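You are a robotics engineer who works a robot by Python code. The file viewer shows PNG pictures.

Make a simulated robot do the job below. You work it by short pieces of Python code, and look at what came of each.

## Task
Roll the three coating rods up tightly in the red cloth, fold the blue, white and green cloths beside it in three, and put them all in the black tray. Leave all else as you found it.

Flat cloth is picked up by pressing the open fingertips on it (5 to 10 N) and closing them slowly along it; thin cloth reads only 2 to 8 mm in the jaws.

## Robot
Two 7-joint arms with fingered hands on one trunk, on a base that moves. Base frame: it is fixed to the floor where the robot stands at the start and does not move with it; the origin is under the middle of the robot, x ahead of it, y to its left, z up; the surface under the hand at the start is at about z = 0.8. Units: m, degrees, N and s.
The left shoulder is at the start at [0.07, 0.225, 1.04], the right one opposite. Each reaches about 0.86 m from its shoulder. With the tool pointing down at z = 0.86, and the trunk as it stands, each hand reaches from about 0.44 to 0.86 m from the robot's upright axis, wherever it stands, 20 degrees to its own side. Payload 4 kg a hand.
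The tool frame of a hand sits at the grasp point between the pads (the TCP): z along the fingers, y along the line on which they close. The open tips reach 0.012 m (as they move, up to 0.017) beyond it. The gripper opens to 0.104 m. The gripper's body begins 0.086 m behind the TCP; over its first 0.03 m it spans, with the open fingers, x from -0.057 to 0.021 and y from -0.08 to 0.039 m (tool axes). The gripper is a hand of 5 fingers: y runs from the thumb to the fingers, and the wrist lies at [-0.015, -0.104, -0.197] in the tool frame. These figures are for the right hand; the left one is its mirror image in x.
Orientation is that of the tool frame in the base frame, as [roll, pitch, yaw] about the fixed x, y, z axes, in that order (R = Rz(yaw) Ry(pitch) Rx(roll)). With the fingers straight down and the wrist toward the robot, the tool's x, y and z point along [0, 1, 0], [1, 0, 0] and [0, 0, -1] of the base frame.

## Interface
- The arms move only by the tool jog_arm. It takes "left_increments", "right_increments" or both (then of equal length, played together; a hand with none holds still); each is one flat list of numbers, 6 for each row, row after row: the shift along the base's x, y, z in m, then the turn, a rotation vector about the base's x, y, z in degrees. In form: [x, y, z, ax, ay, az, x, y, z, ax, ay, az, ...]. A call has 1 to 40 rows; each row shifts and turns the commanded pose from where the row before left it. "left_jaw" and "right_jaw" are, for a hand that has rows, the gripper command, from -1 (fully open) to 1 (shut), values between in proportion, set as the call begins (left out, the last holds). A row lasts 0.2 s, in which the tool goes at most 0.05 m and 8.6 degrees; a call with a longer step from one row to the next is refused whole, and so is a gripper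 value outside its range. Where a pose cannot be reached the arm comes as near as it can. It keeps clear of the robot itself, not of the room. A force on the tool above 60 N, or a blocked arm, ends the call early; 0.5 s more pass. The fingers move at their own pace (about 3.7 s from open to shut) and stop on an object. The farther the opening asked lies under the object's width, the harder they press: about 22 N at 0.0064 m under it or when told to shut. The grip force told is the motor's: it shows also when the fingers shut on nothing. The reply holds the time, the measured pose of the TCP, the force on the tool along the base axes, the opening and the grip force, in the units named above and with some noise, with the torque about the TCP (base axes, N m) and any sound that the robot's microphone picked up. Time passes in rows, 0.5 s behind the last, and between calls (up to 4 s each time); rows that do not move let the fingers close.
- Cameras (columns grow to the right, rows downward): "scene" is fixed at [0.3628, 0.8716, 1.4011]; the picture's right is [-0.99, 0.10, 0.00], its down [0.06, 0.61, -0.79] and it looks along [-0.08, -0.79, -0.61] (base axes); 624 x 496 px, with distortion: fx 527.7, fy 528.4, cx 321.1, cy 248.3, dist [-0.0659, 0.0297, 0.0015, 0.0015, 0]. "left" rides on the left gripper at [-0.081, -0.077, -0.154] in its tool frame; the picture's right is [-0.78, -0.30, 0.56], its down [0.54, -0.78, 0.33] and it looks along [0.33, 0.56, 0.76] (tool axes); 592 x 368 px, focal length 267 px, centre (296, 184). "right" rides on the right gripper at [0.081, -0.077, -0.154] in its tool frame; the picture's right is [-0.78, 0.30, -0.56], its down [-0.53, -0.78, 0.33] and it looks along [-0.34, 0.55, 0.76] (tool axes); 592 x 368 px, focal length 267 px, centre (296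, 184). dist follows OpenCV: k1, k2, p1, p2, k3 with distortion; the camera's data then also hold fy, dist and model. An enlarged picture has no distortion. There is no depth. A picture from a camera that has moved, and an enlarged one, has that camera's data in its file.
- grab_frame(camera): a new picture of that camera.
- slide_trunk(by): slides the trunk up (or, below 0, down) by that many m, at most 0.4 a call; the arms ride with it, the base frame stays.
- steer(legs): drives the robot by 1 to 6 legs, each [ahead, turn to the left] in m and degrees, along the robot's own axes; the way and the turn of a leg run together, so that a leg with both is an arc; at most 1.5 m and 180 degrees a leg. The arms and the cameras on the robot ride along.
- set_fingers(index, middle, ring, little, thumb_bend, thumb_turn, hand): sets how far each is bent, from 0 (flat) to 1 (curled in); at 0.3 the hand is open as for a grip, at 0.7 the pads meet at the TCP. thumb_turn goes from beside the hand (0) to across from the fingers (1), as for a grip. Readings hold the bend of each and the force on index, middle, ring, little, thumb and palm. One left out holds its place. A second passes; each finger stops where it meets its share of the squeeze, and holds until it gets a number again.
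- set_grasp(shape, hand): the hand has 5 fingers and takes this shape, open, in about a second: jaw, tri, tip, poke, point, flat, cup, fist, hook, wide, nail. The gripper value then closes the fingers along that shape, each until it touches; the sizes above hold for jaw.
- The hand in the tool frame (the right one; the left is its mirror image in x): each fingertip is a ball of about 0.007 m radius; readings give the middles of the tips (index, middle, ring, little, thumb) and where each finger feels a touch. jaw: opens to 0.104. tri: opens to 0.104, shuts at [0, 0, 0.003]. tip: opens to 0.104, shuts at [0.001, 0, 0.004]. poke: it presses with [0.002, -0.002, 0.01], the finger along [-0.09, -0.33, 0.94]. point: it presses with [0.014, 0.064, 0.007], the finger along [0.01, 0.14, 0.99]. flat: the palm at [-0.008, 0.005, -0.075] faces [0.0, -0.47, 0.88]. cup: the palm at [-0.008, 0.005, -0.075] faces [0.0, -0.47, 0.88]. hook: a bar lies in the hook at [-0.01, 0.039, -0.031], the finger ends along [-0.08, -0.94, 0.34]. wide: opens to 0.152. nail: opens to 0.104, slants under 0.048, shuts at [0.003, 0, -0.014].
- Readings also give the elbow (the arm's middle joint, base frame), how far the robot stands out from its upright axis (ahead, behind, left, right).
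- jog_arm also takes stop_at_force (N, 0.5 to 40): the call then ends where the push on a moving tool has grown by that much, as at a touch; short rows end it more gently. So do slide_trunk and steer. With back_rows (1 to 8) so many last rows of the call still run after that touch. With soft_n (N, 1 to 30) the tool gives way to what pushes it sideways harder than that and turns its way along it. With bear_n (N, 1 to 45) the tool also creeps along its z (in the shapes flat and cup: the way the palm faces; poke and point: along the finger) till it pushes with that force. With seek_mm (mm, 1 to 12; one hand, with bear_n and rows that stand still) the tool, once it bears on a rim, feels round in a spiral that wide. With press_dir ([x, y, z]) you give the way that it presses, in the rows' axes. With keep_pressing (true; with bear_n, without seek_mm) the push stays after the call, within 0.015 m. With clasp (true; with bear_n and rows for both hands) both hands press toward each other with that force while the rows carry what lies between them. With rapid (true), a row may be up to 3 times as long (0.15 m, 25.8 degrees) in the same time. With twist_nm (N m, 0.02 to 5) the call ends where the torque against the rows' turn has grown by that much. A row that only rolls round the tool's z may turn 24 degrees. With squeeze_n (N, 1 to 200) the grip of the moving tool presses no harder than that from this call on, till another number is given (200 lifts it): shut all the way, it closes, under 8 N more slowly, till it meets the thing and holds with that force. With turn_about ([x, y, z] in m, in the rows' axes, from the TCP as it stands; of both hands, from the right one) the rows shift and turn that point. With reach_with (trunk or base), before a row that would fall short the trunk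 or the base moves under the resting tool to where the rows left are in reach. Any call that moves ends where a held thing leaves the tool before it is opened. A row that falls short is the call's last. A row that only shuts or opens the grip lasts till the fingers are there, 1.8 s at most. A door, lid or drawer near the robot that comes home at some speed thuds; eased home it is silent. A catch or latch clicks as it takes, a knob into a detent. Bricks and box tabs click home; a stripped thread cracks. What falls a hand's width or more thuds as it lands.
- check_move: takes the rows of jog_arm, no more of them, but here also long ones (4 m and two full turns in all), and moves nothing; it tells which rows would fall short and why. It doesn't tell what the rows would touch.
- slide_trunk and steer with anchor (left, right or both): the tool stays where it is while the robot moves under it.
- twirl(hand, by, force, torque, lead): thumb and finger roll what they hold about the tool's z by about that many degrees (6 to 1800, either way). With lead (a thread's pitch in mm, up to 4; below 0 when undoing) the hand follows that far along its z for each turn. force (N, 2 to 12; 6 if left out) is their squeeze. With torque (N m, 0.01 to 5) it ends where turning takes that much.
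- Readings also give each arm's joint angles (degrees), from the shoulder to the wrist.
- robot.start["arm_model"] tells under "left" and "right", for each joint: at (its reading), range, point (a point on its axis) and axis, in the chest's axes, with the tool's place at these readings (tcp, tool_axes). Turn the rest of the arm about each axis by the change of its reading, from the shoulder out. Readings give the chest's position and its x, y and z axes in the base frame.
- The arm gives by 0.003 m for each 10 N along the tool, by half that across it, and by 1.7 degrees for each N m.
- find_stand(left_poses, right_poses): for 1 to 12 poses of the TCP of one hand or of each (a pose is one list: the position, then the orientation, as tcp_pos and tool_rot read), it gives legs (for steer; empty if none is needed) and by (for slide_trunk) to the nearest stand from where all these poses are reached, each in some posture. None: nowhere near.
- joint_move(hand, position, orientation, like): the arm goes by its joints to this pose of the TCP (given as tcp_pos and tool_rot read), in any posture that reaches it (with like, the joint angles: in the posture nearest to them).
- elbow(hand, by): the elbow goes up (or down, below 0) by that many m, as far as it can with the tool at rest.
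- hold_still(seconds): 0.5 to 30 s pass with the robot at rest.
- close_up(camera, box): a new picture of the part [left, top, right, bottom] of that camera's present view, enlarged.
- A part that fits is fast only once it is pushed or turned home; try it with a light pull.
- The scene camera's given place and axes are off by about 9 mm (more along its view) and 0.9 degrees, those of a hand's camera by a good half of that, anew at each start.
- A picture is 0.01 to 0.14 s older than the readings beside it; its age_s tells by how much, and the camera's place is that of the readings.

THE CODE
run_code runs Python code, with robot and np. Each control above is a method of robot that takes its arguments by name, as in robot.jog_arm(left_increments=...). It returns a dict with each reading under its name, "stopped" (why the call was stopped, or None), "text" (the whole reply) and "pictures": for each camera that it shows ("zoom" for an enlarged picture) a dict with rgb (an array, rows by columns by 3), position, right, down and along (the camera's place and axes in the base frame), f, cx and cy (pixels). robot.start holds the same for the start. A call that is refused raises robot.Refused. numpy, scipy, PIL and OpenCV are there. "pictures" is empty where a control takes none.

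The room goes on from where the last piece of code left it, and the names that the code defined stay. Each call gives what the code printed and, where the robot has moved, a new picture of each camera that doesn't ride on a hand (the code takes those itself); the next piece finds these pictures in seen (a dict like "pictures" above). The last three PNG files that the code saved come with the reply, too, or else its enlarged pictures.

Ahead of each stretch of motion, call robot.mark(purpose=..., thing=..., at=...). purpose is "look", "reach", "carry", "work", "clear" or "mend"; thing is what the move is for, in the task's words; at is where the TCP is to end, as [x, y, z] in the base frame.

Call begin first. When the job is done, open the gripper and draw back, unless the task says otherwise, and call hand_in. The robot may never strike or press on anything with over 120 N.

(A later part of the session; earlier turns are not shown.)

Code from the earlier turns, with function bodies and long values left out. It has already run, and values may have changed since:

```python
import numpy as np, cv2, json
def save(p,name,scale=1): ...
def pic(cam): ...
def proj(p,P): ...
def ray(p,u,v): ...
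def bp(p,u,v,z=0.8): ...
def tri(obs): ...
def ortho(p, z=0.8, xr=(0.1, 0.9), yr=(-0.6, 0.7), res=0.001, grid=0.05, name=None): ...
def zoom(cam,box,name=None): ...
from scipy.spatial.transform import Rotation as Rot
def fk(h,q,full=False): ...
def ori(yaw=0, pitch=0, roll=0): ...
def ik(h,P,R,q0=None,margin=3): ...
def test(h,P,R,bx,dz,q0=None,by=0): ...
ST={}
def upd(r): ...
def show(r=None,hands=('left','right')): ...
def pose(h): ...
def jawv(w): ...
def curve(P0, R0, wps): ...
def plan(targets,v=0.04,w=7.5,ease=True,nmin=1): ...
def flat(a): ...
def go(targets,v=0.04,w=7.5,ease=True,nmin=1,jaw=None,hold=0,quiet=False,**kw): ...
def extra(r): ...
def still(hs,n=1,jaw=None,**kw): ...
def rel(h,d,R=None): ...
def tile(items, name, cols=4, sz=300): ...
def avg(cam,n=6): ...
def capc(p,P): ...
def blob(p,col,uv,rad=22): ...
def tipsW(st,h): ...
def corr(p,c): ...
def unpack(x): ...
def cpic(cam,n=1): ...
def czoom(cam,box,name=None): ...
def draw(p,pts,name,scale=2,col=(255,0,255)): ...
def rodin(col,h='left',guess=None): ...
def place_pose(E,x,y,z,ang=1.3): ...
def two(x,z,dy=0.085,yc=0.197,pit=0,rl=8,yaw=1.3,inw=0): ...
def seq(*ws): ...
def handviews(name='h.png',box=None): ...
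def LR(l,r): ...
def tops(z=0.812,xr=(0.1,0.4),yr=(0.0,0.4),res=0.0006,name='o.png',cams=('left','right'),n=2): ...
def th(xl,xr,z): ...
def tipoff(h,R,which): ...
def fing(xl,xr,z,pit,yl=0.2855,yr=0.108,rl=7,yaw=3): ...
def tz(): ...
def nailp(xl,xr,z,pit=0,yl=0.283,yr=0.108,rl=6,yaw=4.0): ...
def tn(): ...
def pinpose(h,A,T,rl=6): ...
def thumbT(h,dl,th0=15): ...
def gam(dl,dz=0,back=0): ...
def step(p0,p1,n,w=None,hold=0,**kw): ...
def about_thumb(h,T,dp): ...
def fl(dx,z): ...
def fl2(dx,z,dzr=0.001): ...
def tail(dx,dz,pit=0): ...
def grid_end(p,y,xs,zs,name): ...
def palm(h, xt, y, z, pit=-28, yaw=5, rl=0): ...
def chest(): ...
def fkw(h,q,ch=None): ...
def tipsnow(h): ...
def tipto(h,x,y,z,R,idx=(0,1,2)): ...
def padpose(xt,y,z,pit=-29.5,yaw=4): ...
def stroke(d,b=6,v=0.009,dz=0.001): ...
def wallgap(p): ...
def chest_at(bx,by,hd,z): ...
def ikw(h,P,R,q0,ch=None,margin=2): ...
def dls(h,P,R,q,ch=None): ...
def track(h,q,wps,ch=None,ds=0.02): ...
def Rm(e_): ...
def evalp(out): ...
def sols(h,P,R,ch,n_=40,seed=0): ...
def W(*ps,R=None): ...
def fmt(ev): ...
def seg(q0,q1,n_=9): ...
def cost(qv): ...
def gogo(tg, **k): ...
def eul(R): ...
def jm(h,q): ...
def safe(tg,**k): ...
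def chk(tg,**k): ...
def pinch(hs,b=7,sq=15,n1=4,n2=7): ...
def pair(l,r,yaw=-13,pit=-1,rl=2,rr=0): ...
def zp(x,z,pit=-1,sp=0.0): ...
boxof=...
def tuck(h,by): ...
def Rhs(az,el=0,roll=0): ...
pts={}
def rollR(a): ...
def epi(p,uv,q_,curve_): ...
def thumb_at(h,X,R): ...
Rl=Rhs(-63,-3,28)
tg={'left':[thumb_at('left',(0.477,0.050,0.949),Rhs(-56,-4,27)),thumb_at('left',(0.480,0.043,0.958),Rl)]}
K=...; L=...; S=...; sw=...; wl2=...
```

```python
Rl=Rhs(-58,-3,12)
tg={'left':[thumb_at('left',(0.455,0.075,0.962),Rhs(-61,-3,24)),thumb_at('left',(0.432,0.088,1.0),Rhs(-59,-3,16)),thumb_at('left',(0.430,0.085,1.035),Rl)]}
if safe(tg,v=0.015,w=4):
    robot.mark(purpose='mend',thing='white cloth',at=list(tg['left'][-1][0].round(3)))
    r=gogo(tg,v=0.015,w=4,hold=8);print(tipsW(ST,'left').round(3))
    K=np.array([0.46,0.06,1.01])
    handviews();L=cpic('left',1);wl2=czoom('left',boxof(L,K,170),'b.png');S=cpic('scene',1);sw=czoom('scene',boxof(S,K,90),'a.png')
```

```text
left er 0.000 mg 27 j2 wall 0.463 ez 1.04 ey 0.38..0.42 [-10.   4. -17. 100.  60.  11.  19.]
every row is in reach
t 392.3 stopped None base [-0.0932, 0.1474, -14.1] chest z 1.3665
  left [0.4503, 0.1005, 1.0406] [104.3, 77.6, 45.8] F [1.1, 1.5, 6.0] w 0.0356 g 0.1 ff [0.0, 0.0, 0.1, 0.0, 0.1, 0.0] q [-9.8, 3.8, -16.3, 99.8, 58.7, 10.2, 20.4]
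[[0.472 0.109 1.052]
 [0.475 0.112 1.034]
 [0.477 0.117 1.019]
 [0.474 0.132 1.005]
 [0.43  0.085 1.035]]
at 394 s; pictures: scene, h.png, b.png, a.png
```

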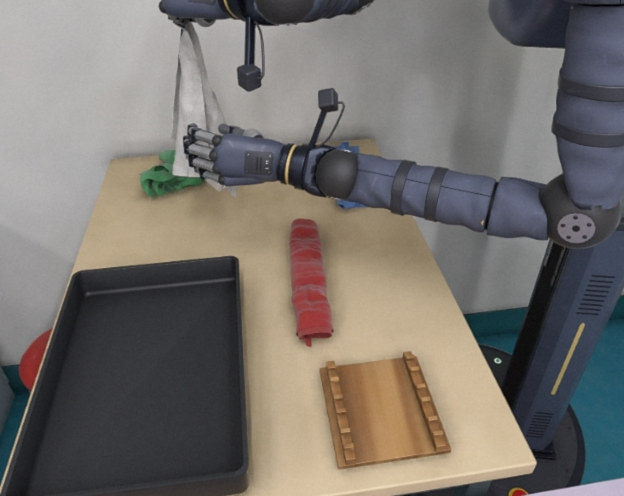

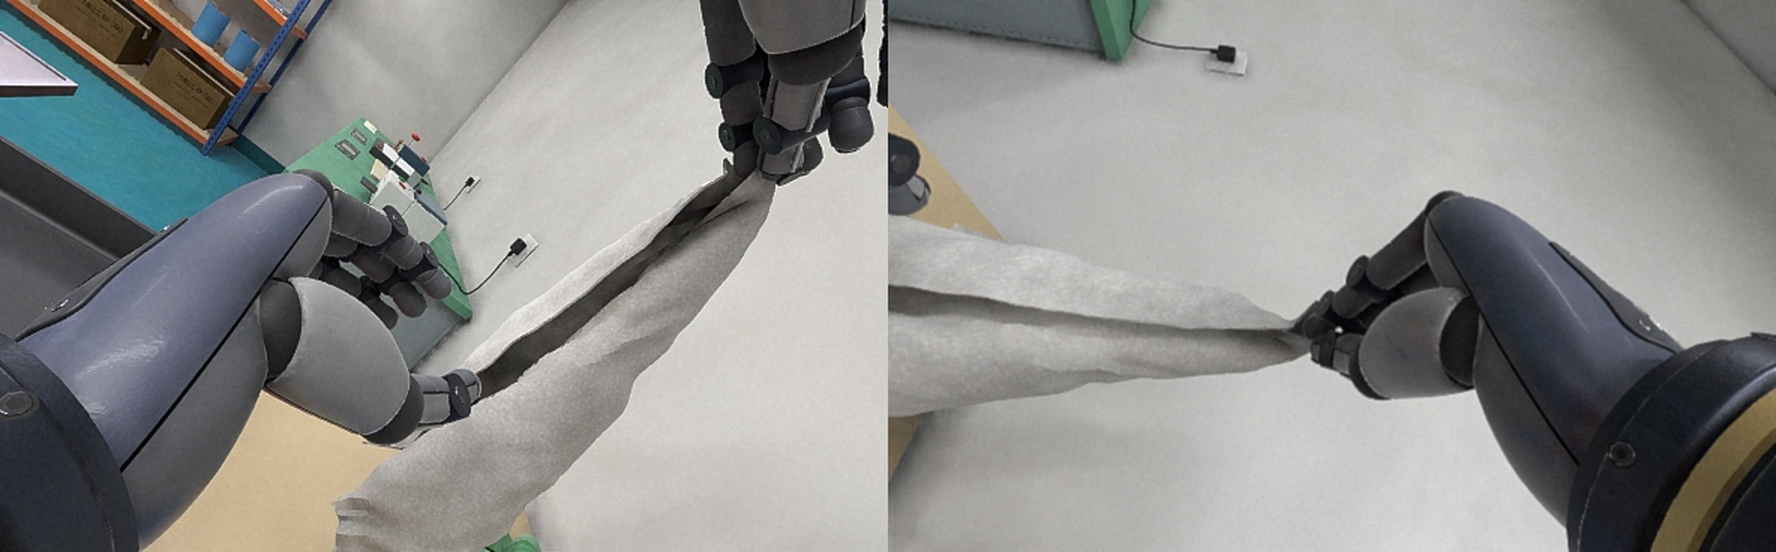

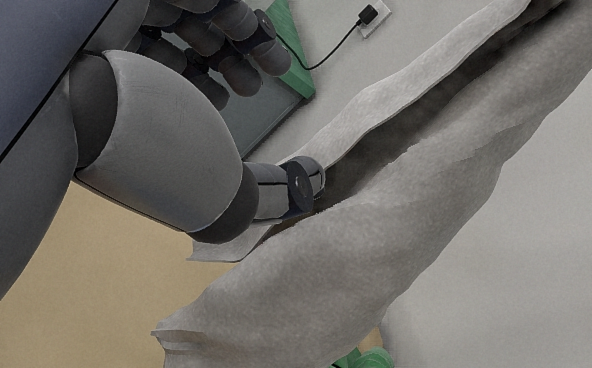

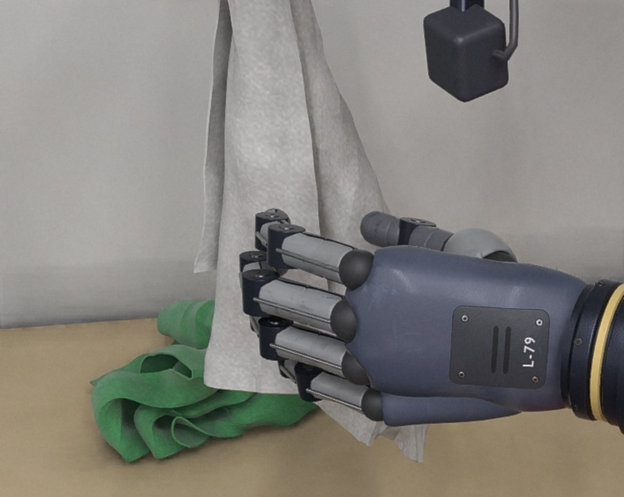

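```python
cur=[(322,260),(320,232),(316,180),(308,120),(298,60),(290,0)]
E=[]
for uv in [(327,168),(345,152),(370,128),(420,95),(465,62)]:
    X,d_=epi(wl2,uv,sw,cur);E.append(X);print(uv,X,d_)
o=wl2['position'];print(o)
for uv,X in zip([(330,206),(362,186),(392,160),(436,128)],E):
    d=bp(wl2,*uv,0.5)-o;d/=np.linalg.norm(d);d*=np.sign(d@wl2['along'])
    print('body ray',[(o+d*(xx-o[0])/d[0]).round(3).tolist() for xx in (0.44,0.458,0.48)])
Rr=cpic('right',1);wr=czoom('right',[0,110,300,296],'a.png')
print(tri([(wl2,188,260),(sw,322,396)]))
```

```text
(327, 168) [0.4568 0.0628 1.0316] 0.3
(345, 152) [0.456  0.0631 1.0429] 0.3
(370, 128) [0.4555 0.0637 1.0584] 0.5
(420, 95) [0.4562 0.0587 1.0826] 0.5
(465, 62) [0.4568 0.0554 1.1044] 0.2
[0.29427554 0.17286382 1.10630497]
body ray [[0.44, 0.06, 1.026], [0.458, 0.046, 1.016], [0.48, 0.029, 1.004]]
body ray [[0.44, 0.057, 1.042], [0.458, 0.042, 1.034], [0.48, 0.025, 1.024]]
body ray [[0.44, 0.057, 1.058], [0.458, 0.042, 1.052], [0.48, 0.025, 1.045]]
body ray [[0.44, 0.054, 1.079], [0.458, 0.04, 1.076], [0.48, 0.022, 1.072]]
(array([0.46806006, 0.07080137, 0.9398142 ]), [0.0012071234550898966, 0.0012071234550898487])
at 394 s; pictures: a.png
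```

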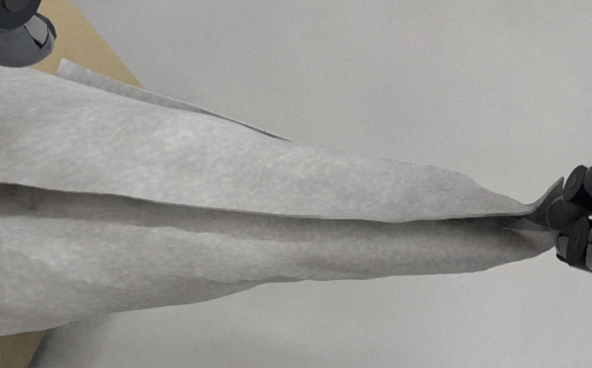

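```python
Rl=Rhs(-55,-3,12)
tg={'left':[thumb_at('left',(0.436,0.069,1.045),Rl),thumb_at('left',(0.452,0.056,1.046),Rl),thumb_at('left',(0.466,0.048,1.045),Rl),thumb_at('left',(0.479,0.046,1.040),Rl)]}
if safe(tg,v=0.008,w=4):
    robot.mark(purpose='reach',thing='white cloth',at=list(tg['left'][-1][0].round(3)))
    r=gogo(tg,v=0.008,w=4,hold=2);print(tipsW(ST,'left').round(3))
    K=np.array([0.475,0.055,1.03])
    handviews();L=cpic('left',1);wl2=czoom('left',boxof(L,K,130),'b.png');S=cpic('scene',1);sw=czoom('scene',boxof(S,K,80),'a.png')
```

```text
left er 0.000 mg 17 j2 wall 0.429 ez 1.04 ey 0.31..0.33 [ -1.  -5. -14.  90.  57.  10.  15.]
every row is in reach
t 396.2 stopped None base [-0.0932, 0.1474, -14.1] chest z 1.3668
  left [0.4982, 0.0621, 1.0455] [104.4, 77.7, 49.1] F [-0.4, 1.8, 5.5] w 0.0356 g 0.1 ff [0.0, 0.0, 0.0, 0.0, 0.0, 0.0] q [-0.3, -1.0, -18.3, 90.4, 71.2, 14.1, 5.7]
[[0.52  0.072 1.056]
 [0.522 0.075 1.039]
 [0.524 0.08  1.024]
 [0.52  0.095 1.01 ]
 [0.479 0.046 1.04 ]]
at 398 s; pictures: scene, h.png, b.png, a.png
```

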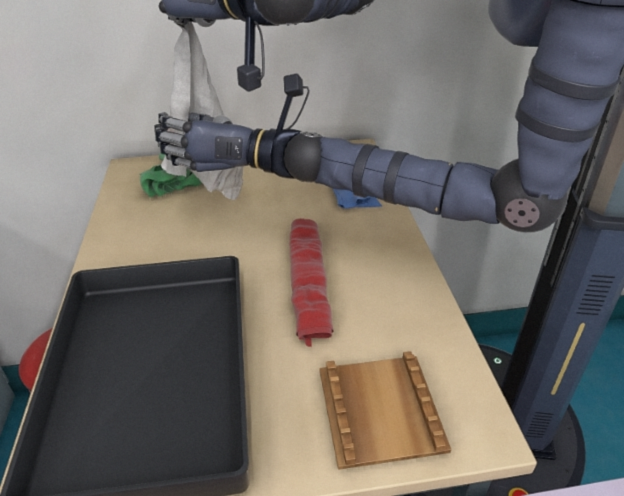

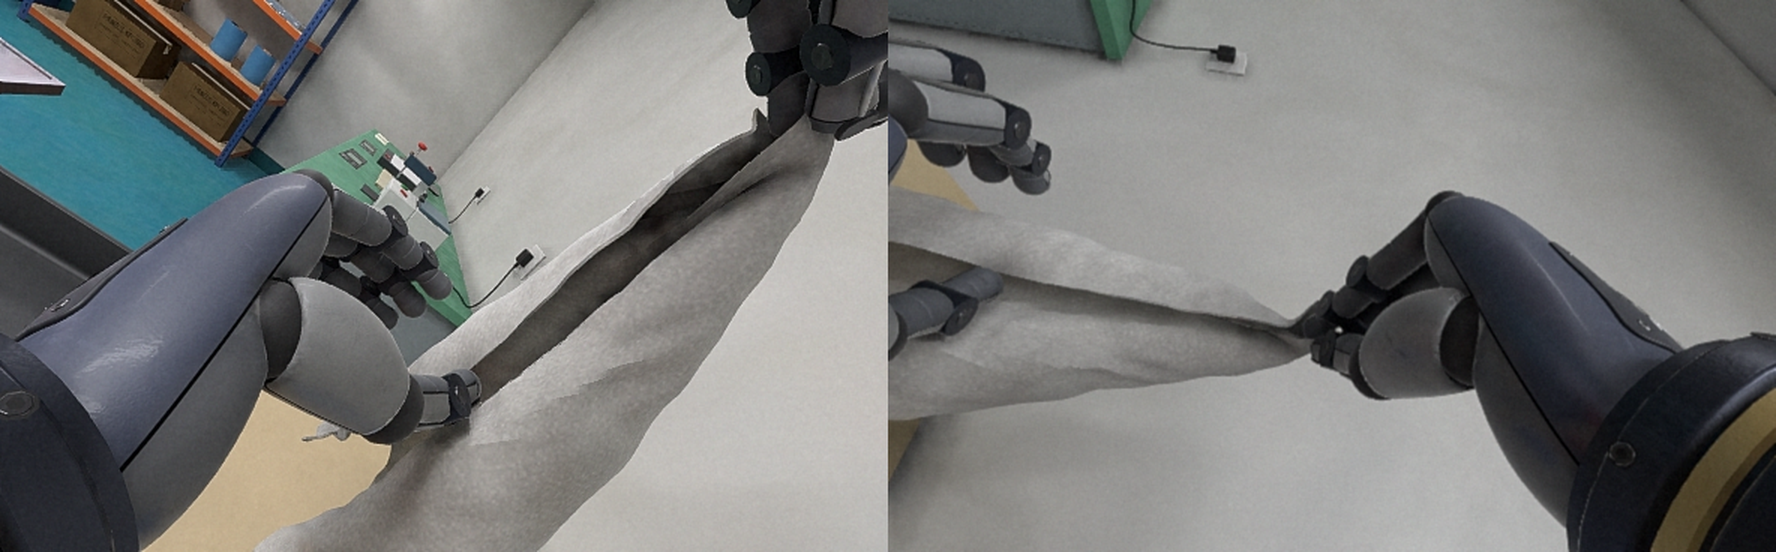

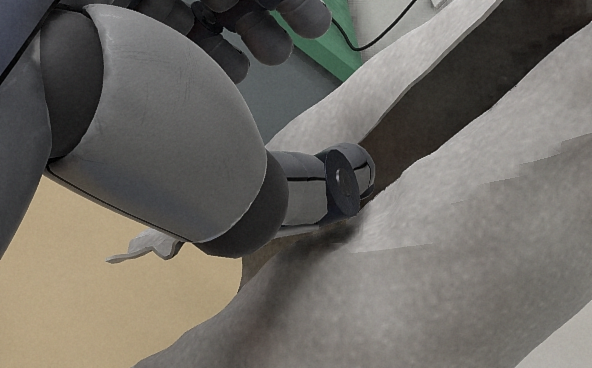

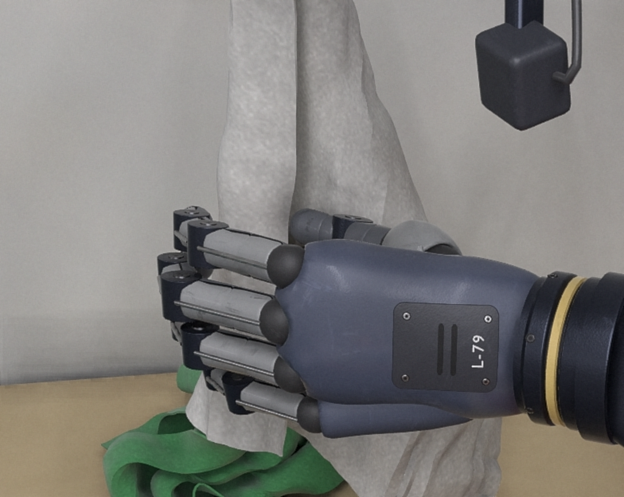

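```python
Rl=Rhs(-40,-3,12)
tg={'left':[thumb_at('left',(0.462,0.043,1.042),Rhs(-50,-3,12)),thumb_at('left',(0.442,0.044,1.044),Rl)]}
if safe(tg,v=0.008,w=4):
    r=gogo(tg,v=0.008,w=4,hold=4);print(tipsW(ST,'left').round(3))
    K=np.array([0.455,0.055,1.03])
    handviews();L=cpic('left',1);wl2=czoom('left',boxof(L,K,130),'b.png');S=cpic('scene',1);sw=czoom('scene',boxof(S,K,80),'a.png')
```

```text
left er 0.000 mg 11 j2 wall 0.380 ez 1.04 ey 0.29..0.31 [ -9. -12. -19.  94.  65.  29.  -2.]
every row is in reach
t 400.7 stopped None base [-0.0932, 0.1474, -14.1] chest z 1.3669
  left [0.4577, 0.0653, 1.0507] [103.9, 77.6, 63.6] F [-0.3, 2.2, 5.7] w 0.0356 g 0.0 ff [0.1, 0.1, 0.1, 0.0, 0.0, 0.1] q [-5.1, -4.1, -27.2, 93.9, 77.6, 37.1, -7.0]
[[0.476 0.081 1.062]
 [0.477 0.084 1.044]
 [0.478 0.089 1.029]
 [0.47  0.103 1.015]
 [0.443 0.044 1.045]]
at 404 s; pictures: scene, h.png, b.png, a.png
```

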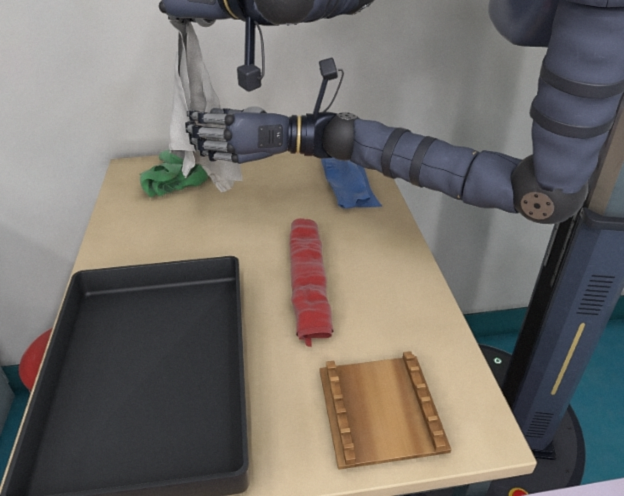

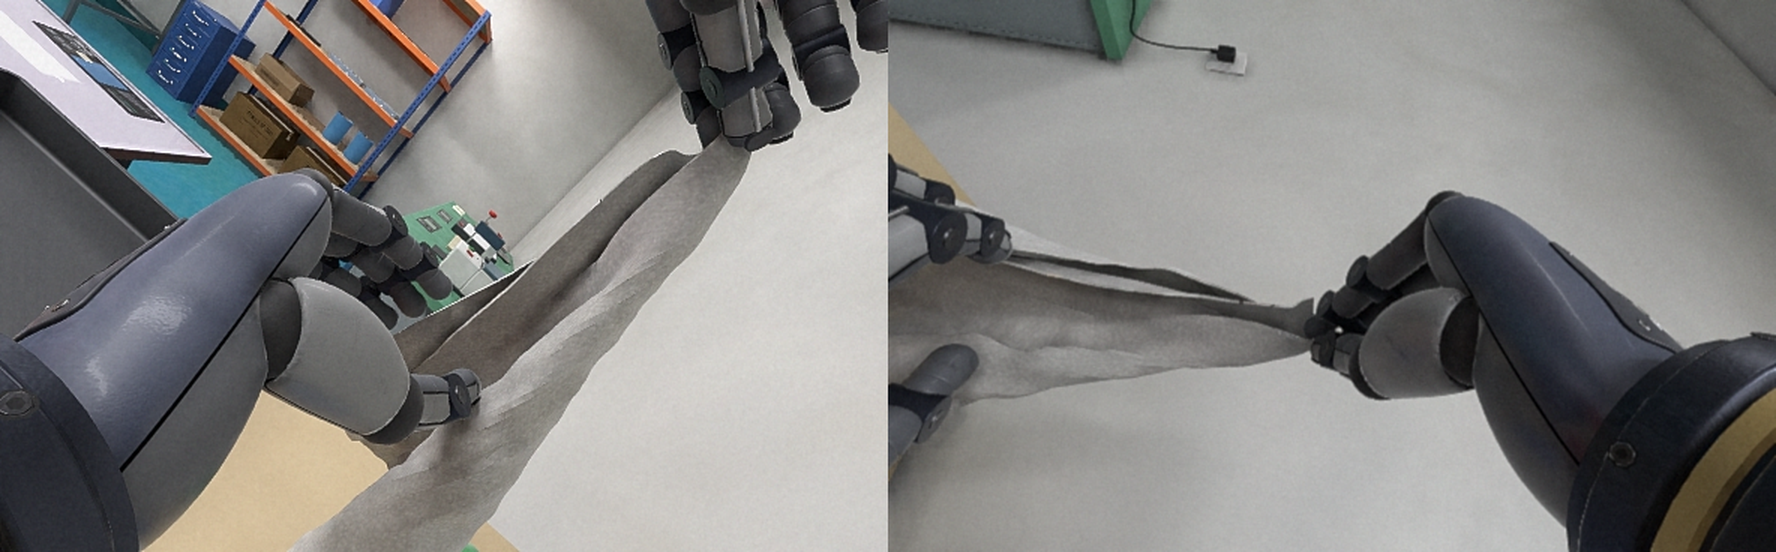

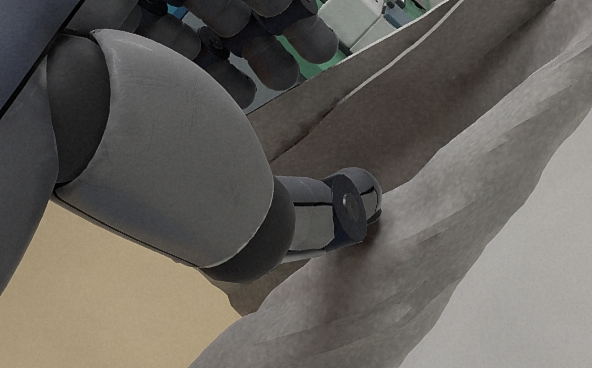

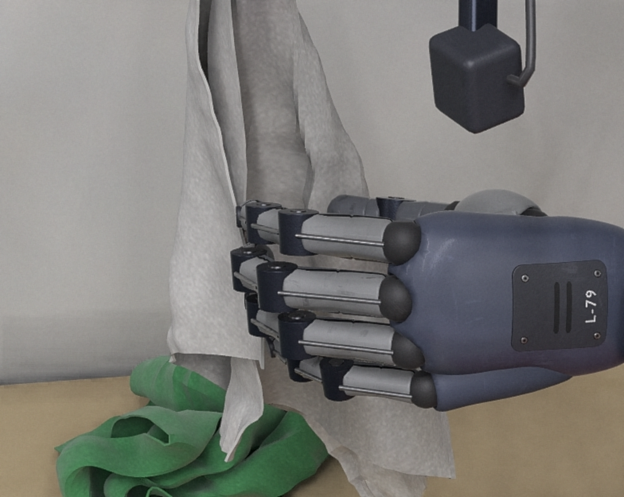

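```python
Rl=Rhs(-50,-5,5)
tg={'left':[(np.array([0.425,0.10,1.04]),Rhs(-44,-4,10)),(np.array([0.405,0.17,0.965]),Rl)]}
if safe(tg,v=0.02,w=4):
    r=gogo(tg,v=0.018,w=4,hold=8,jaw={'left':jawv(0.06)})
    K=np.array([0.47,0.06,0.98])
    handviews();L=cpic('left',1);wl2=czoom('left',boxof(L,K,150),'b.png');S=cpic('scene',1);sw=czoom('scene',boxof(S,K,90),'a.png')
```

```text
left er 0.000 mg 21 j2 wall 0.396 ez 1.04 ey 0.34..0.46 [-16.  18. -28.  97.  76.  33.  20.]
every row is in reach
t 407.9 stopped None base [-0.0932, 0.1474, -14.1] chest z 1.367
  left [0.4046, 0.17, 0.9646] [135.5, 82.9, 85.3] F [1.1, 3.1, 5.6] w 0.0594 g 0.0 ff [0.0, 0.0, 0.0, 0.0, 0.0, 0.0] q [-13.1, 22.1, -33.1, 97.3, 81.8, 38.2, 17.6]
at 408 s; pictures: scene, h.png, b.png, a.png
```

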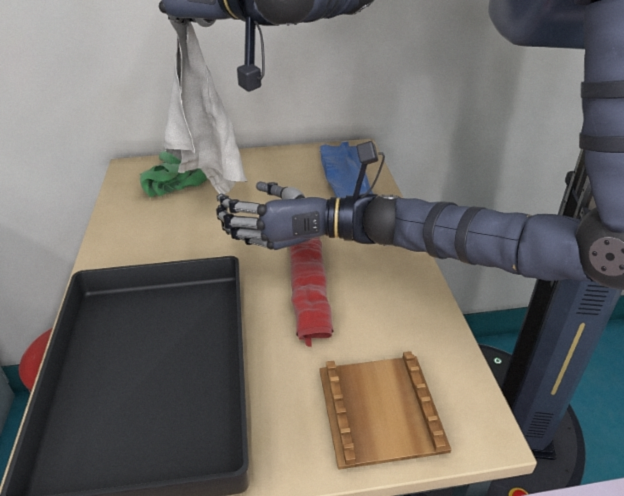

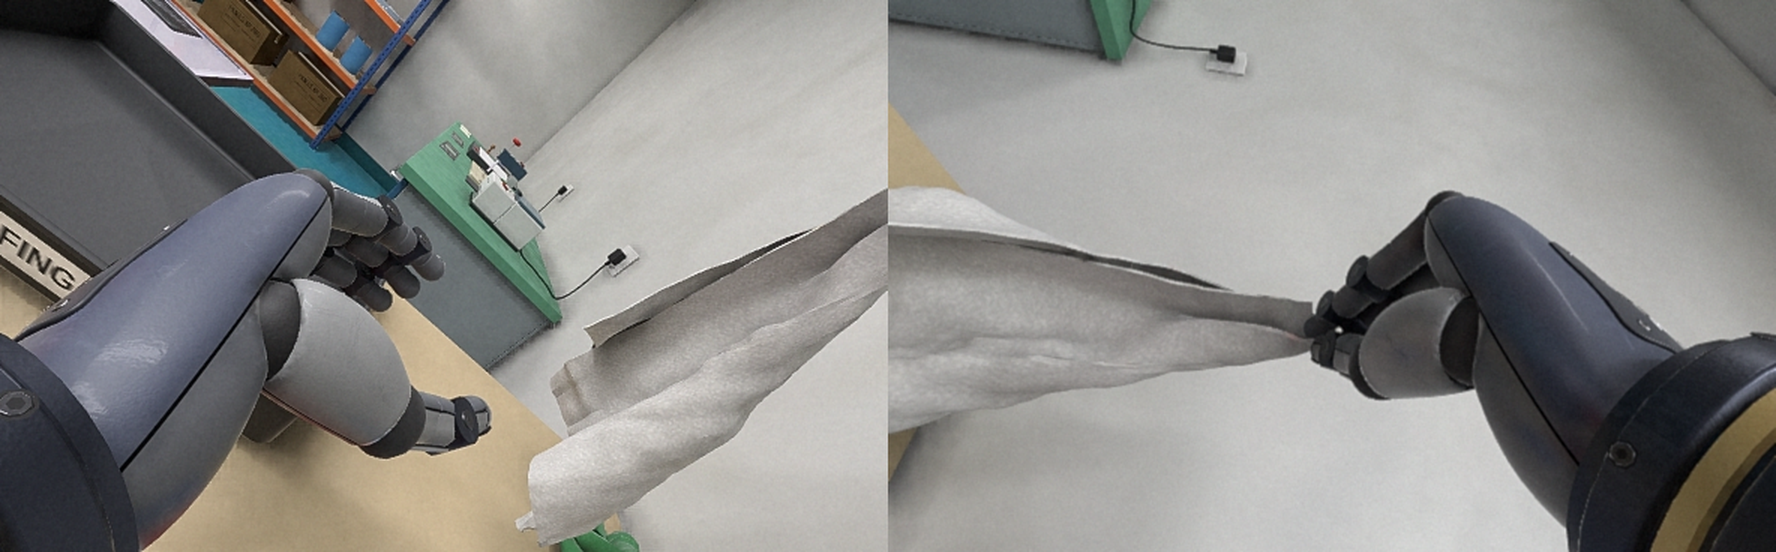

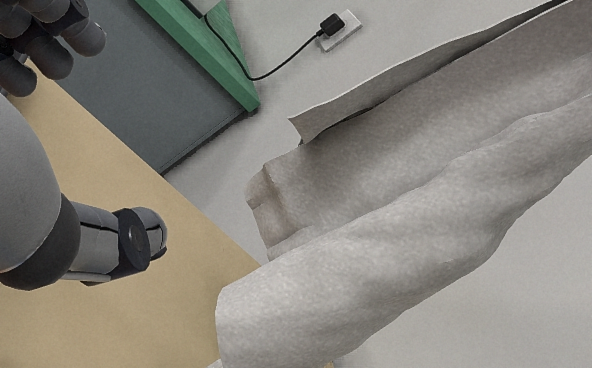

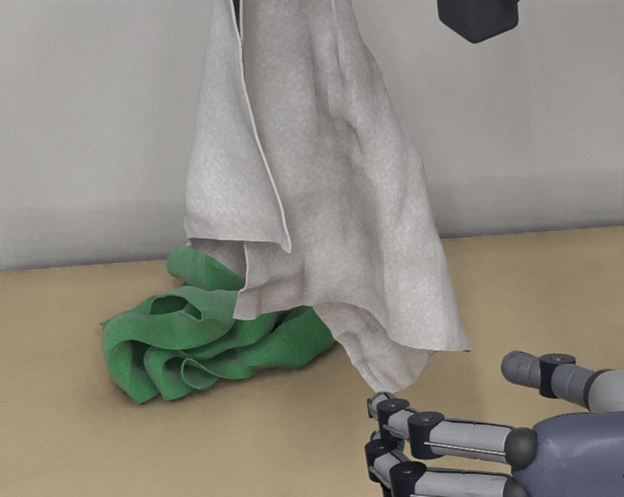

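```python
Pr=pose('right')[0]
for nm,a_,b_ in [('C2',(289,118),(289,252)),('C2in',(302,141),(186,237)),('C1',(247,200),(233,318)),('C1b',(264,165),(233,318)),('C1c',(247,200),(252,320)),('near lobe',(219,290),(470,350))]:
    X,er=tri([(wl2,*a_),(sw,*b_)]);pts[nm]=X;print(nm,X.round(4),np.round(er[0],4),'dist',np.linalg.norm(X-Pr).round(3))
cur=[(289,252),(287,235),(280,205),(262,150),(247,95),(241,40),(232,0)]
for uv in [(310,108),(335,99),(380,75),(430,48),(500,23)]: print('edge',uv,epi(wl2,uv,sw,cur))
cur=[(233,318),(238,295),(246,285),(245,243)]
for uv in [(264,165),(285,155),(300,145)]: print('C1 edge',uv,epi(wl2,uv,sw,cur))
print(wl2['position'])
L=cpic('left',1);czoom('left',boxof(L,pts['C2'],60),'b.png');S=cpic('scene',1);czoom('scene',boxof(S,pts['C2'],45),'a.png');czoom('right',[0,90,200,260],'c.png');
```

```text
C2 [0.4785 0.0878 0.9971] 0.0013 dist 0.203
C2in [0.5347 0.0371 0.9816] 0.0006 dist 0.223
C1 [0.5203 0.0345 0.934 ] 0.0011 dist 0.266
C1b [0.5154 0.0545 0.9534] 0.0082 dist 0.246
C1c [0.5095 0.0423 0.9376] 0.002 dist 0.26
near lobe [0.3996 0.0938 0.9457] 0.0046 dist 0.262
edge (310, 108) (array([0.4792, 0.0846, 1.0086]), np.float64(0.3))
edge (335, 99) (array([0.4808, 0.0799, 1.0197]), np.float64(0.1))
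edge (380, 75) (array([0.4851, 0.074 , 1.0418]), np.float64(0.3))
edge (430, 48) (array([0.4882, 0.0688, 1.0657]), np.float64(0.5))
edge (500, 23) (array([0.4887, 0.0589, 1.0938]), np.float64(0.1))
C1 edge (264, 165) (array([0.5068, 0.0558, 0.9632]), np.float64(0.3))
C1 edge (285, 155) (array([0.505 , 0.0547, 0.9765]), np.float64(0.2))
C1 edge (300, 145) (array([0.5034, 0.0556, 0.9868]), np.float64(3.0))
[0.24782617 0.22161133 1.04636323]
at 408 s; pictures: b.png, a.png, c.png
```

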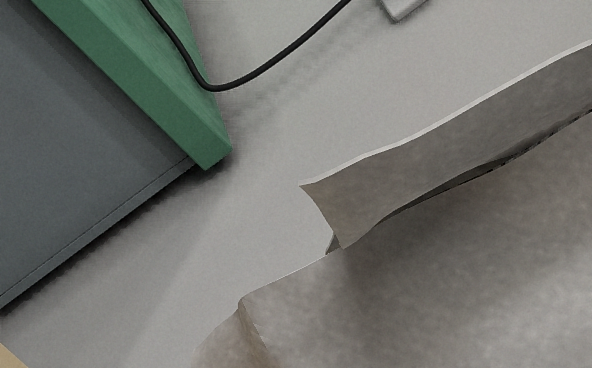

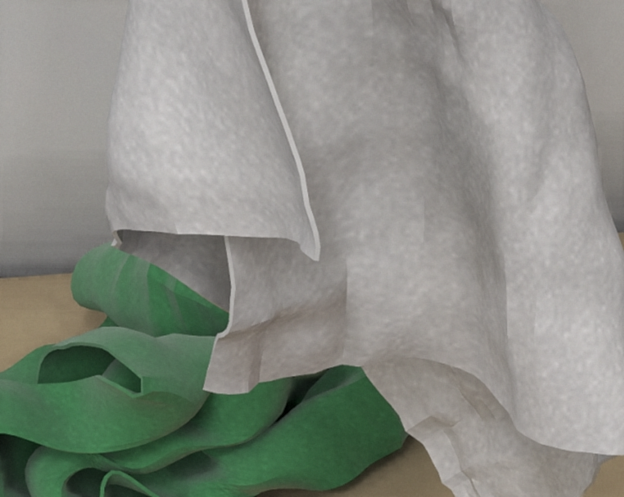

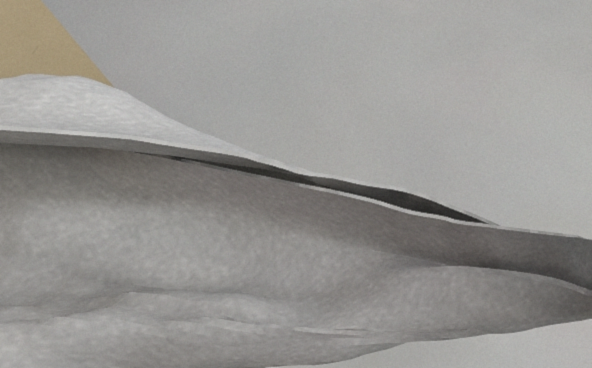

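```python
Rl=Rhs(-57,-3,0);dv=np.array([np.cos(np.radians(-42)),np.sin(np.radians(-42)),0]);G=np.array([0.4935,0.0715,1.010])
tg={'left':[(G-0.06*dv+[0,0.006,-0.003],Rl),(G,Rl)]}
if safe(tg,v=[0.02,0.012],w=4):
    robot.mark(purpose='reach',thing='white cloth',at=list(G))
    r=gogo(tg,v=[0.016,0.011],w=4,hold=1,jaw={'left':jawv(0.03)});print(tipsW(ST,'left').round(3))
    handviews();L=cpic('left',1);wl2=czoom('left',boxof(L,G,90),'b.png');S=cpic('scene',1);sw=czoom('scene',boxof(S,G,70),'a.png')
```

```text
left er 0.000 mg 35 j2 wall 0.441 ez 1.04 ey 0.40..0.47 [  4.  12. -32.  89. 100.  25.   1.]
every row is in reach
t 410.7 stopped None base [-0.0932, 0.1474, -14.1] chest z 1.3665
  left [0.4936, 0.0707, 1.0099] [175.6, 87.2, 118.7] F [-0.2, 2.4, 6.1] w 0.0302 g 0.0 ff [0.0, 0.0, 0.0, 0.1, 0.1, 0.0] q [4.0, 11.9, -32.5, 89.3, 99.7, 25.7, 2.0]
[[0.514 0.079 1.016]
 [0.514 0.079 0.999]
 [0.512 0.083 0.982]
 [0.506 0.095 0.968]
 [0.477 0.057 1.01 ]]
at 411 s; pictures: scene, h.png, b.png, a.png
```

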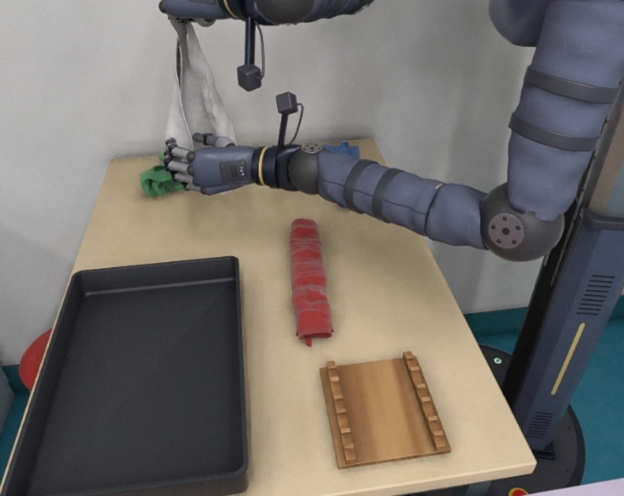

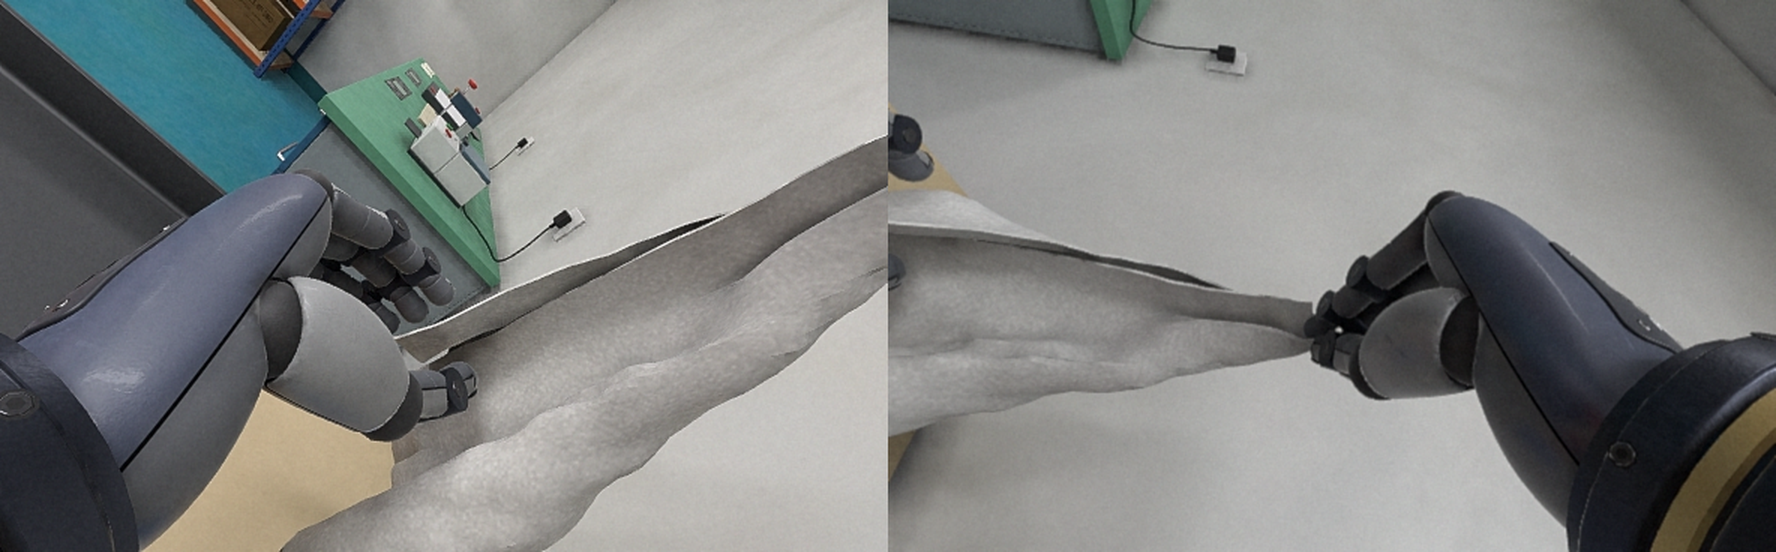

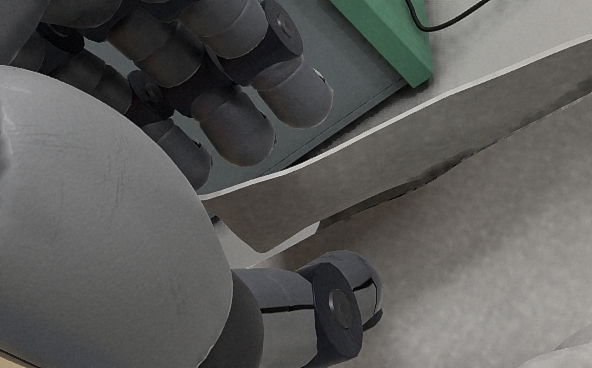

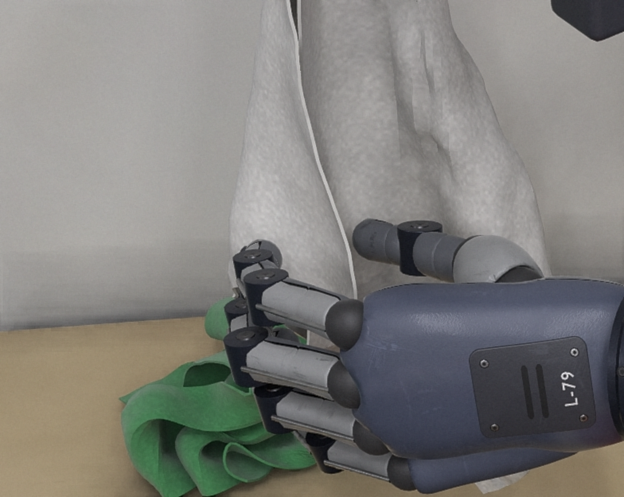

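```python
r=go({'left':[(G-0.003*dv,Rl)]},v=0.002,jaw={'left':1},squeeze_n=15,hold=5);print(ST['left_fingertips'])
robot.mark(purpose='work',thing='white cloth',at=[0.49,0.14,1.04])
r=gogo({'left':[(np.array([0.495,0.115,1.02]),Rl),(np.array([0.49,0.15,1.045]),Rhs(-52,-8,10))]},v=0.016,hold=3);print(ST['left_fingertips'])
handviews();czoom('scene',[100,0,330,215],'a.png');
```

```text
t 412.6 stopped None base [-0.0932, 0.1474, -14.1] chest z 1.3665
  left [0.4913, 0.074, 1.01] [-176.2, 86.9, 126.9] F [0.4, 1.9, 5.5] w 0.0 g 10.3 ff [0.0, 0.1, 0.0, 0.1, 0.1, 0.1] q [3.4, 12.3, -32.2, 90.4, 101.6, 25.5, 0.3]
[[-0.0069, 0.0053, 0.0051], [0.0116, 0.0007, 0.0045], [0.028, 0.0002, 0.0001], [0.0427, 0.0019, -0.0113], [0.0001, -0.0075, 0.0046]]
t 414.9 stopped None base [-0.0932, 0.1474, -14.1] chest z 1.3665
  left [0.4899, 0.1497, 1.0448] [129.9, 77.0, 76.9] F [0.7, 2.7, 4.8] w 0.0 g 15.0 ff [0.0, 0.0, 0.0, 0.0, 0.0, 0.0] q [-1.2, 22.9, -29.1, 103.0, 111.1, 29.6, -14.7]
[[-0.0068, 0.0032, 0.0045], [0.0103, 0.0007, 0.0035], [0.028, 0.0002, 0.0001], [0.0427, 0.0019, -0.0113], [-0.0004, -0.0058, 0.0029]]
at 417 s; pictures: scene, h.png, a.png
```

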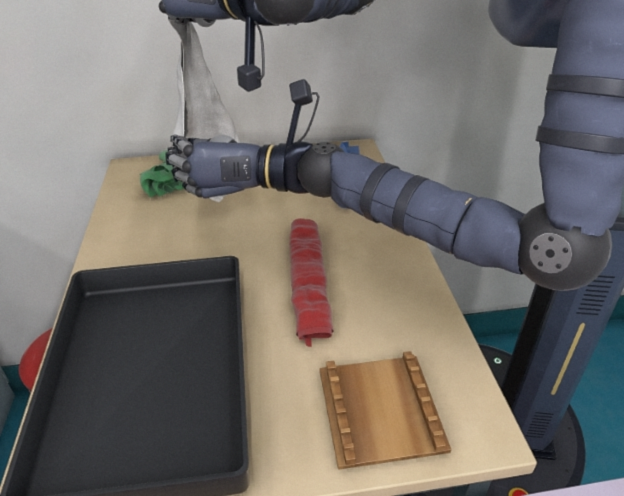

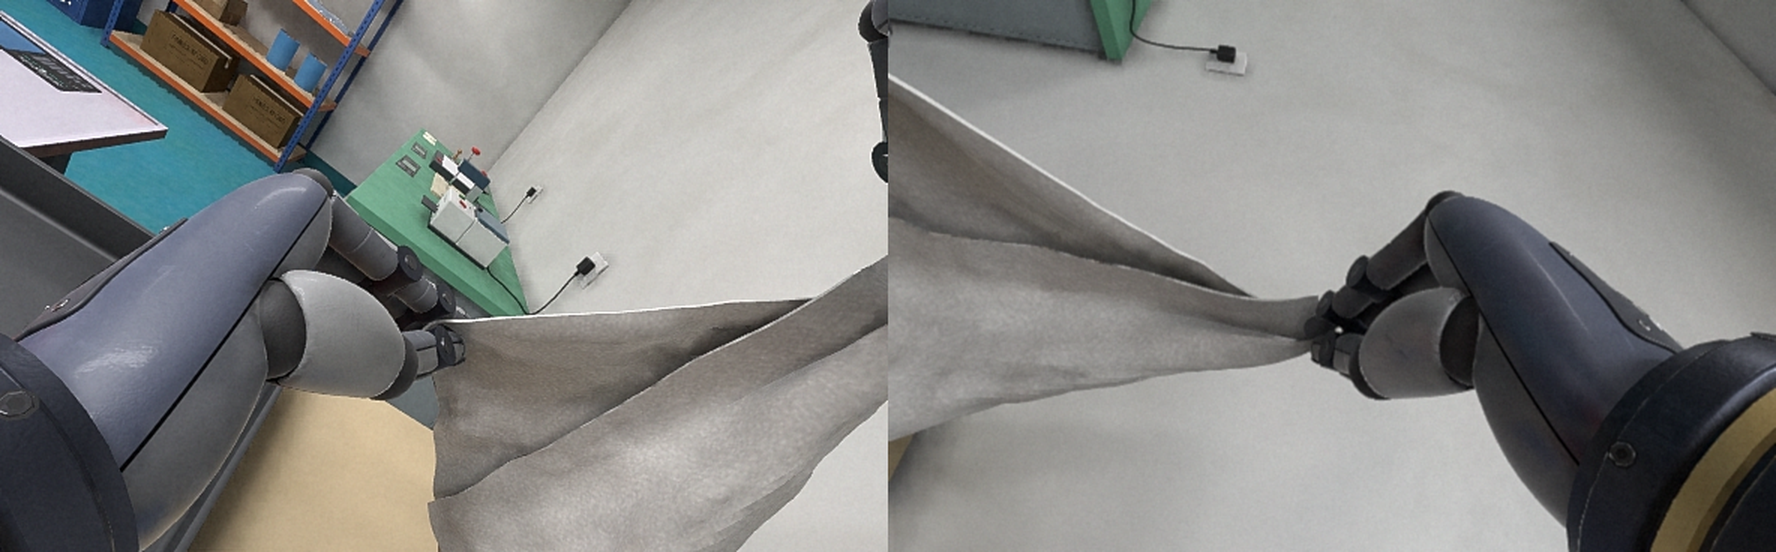

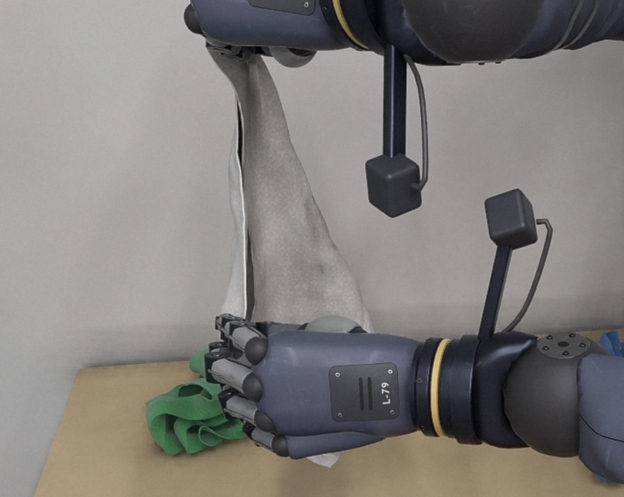

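```python
Rs=ori(-15,-28,0)
from scipy.spatial.transform import Slerp
def mid(Ra,Rb,s=0.5): return Slerp([0,1],Rot.from_matrix([Ra,Rb]))(s).as_matrix()
tg=LR([(np.array([0.495,0.178,1.085]),mid(pose('left')[1],Rs)),(np.array([0.50,0.175,1.135]),Rs)],[(np.array([0.48,0.0,1.165]),mid(pose('right')[1],Rs)),(np.array([0.505,-0.02,1.135]),Rs)])
if safe(tg,v=0.02,w=6):
    robot.mark(purpose='work',thing='white cloth',at=[0.50,0.175,1.135])
    r=gogo(tg,v=0.02,w=6,hold=4);print(ST['left_elbow'],ST['right_elbow'])
    handviews();czoom('scene',[70,0,330,260],'a.png')
```

```text
left er 0.124 mg 0 j5 wall 0.497 ez 1.06 ey 0.48..0.56 [  36.   43.  -47.  126.  164.   75. -121.]
right er 0.000 mg 1 j6 wall 0.074 ez 1.13 ey -0.18..-0.08 [ 40.  10. -50. 103. -13. -80.  52.]
left hand would fall short: row 11, 12, 13, 14, 15 (row 11: joint 5 at its end (1 is at the shoulder); short by 0.007 m and 5.0 degrees; the last pose is in reach with the trunk moved by -0.1 m; with reach_with the robot looks for a place from which the rows are in reach)
at 417 s; pictures: scene
```

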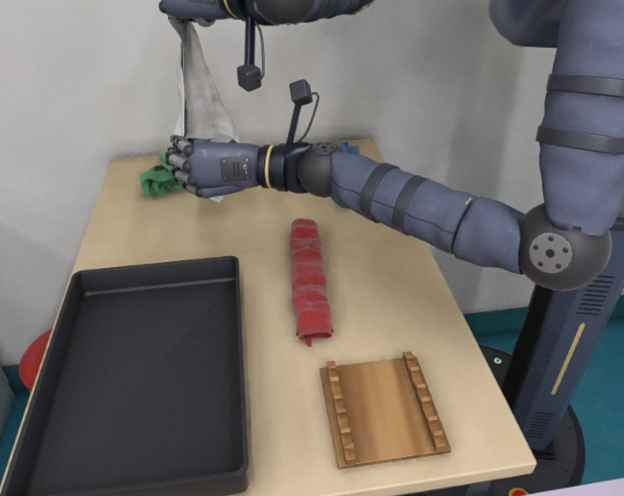

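```python
def solve(h,P,R,q0):
    q=np.array(q0,float)
    for k_ in range(5): q,er=dls(h,np.array(P,float),R,q)
    return q,er
PL=np.array([0.50,0.175,1.135]);PR=np.array([0.505,-0.02,1.135])
q0=np.array(ST['left_joint angles']);q1,er=solve('left',PL,Rs,[20,25,-35,125,10,-70,40]);print(q1.round(0),er)
Pl0,Rl0=pose('left');Pr0,Rr0=pose('right')
ws=[];wr_=[]
for s,sw_ in [(0.2,(0.0,0.25)),(0.4,(0.12,0.5)),(0.6,(0.4,0.7)),(0.8,(0.72,0.87)),(1,(1,1))]:
    q=q0+(q1-q0)*s;q[4]=q0[4]+(q1[4]-q0[4])*sw_[0];q[6]=q0[6]+(q1[6]-q0[6])*sw_[0];q[5]=q0[5]+(q1[5]-q0[5])*sw_[1]
    R=fkw('left',q)[1] if s<1 else Rs
    pl=Pl0+(PL-Pl0)*s+np.array([0,0.014,0])*np.sin(np.pi*s);pr=Pr0+(PR-Pr0)*s+np.array([0,-0.008,0])*np.sin(np.pi*s)
    ws.append((pl,R));wr_.append((pr,mid(Rr0,Rs,s)));print(s,np.linalg.norm(pl-pr).round(3),R[:,2].round(2),R[:,0].round(2))
tg=LR(ws,wr_)
if safe(tg,v=0.02,w=6):
    robot.mark(purpose='work',thing='white cloth',at=[0.50,0.175,1.135])
    r=gogo(tg,v=0.02,w=6,hold=4);print(ST['left_elbow'],ST['right_elbow'])
    handviews();czoom('scene',[70,0,330,260],'a.png')
```

```text
[ 23.  30. -30. 124.   0. -73.  41.] 3.098364981497567e-07
0.2 0.184 [ 0.19 -0.98 -0.06] [ 0.28  0.12 -0.95]
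0.4 0.187 [-0.21 -0.95 -0.23] [ 0.52  0.09 -0.85]
0.6 0.191 [-0.23 -0.73 -0.65] [ 0.7   0.34 -0.63]
0.8 0.193 [ 0.09 -0.4  -0.91] [ 0.63  0.73 -0.26]
1 0.195 [ 0.45 -0.12 -0.88] [0.26 0.97 0.  ]
left er 0.002 mg 0 j3 wall 0.497 ez 1.06 ey 0.46..0.58 [ 116.   35. -145.  124.    9.  -65.  128.]
right er 0.000 mg 1 j6 wall 0.074 ez 1.13 ey -0.18..-0.08 [ 40.  10. -50. 103. -13. -80.  52.]
every row is in reach
t 422.8 stopped None base [-0.0932, 0.1474, -14.1] chest z 1.3667
  left [0.5004, 0.1751, 1.1354] [151.8, 0.3, 74.9] F [0.1, -1.7, 2.5] w 0.0 g 15.3 ff [0.0, 0.1, 0.0, 0.1, 0.0, 0.0] q [103.6, 45.3, -128.2, 124.0, 8.4, -67.1, 112.6]
  right [0.5043, -0.0211, 1.1346] [152.1, 0.3, 74.9] F [-0.9, 2.6, 1.0] w 0.0 g 15.1 ff [0.0, 0.0, 0.0, 0.1, 0.0, 0.0] q [48.1, 15.8, -59.3, 103.1, -7.3, -82.2, 61.8]
[0.313, 0.509, 1.412] [0.14, -0.217, 1.159]
at 423 s; pictures: scene, h.png, a.png
```

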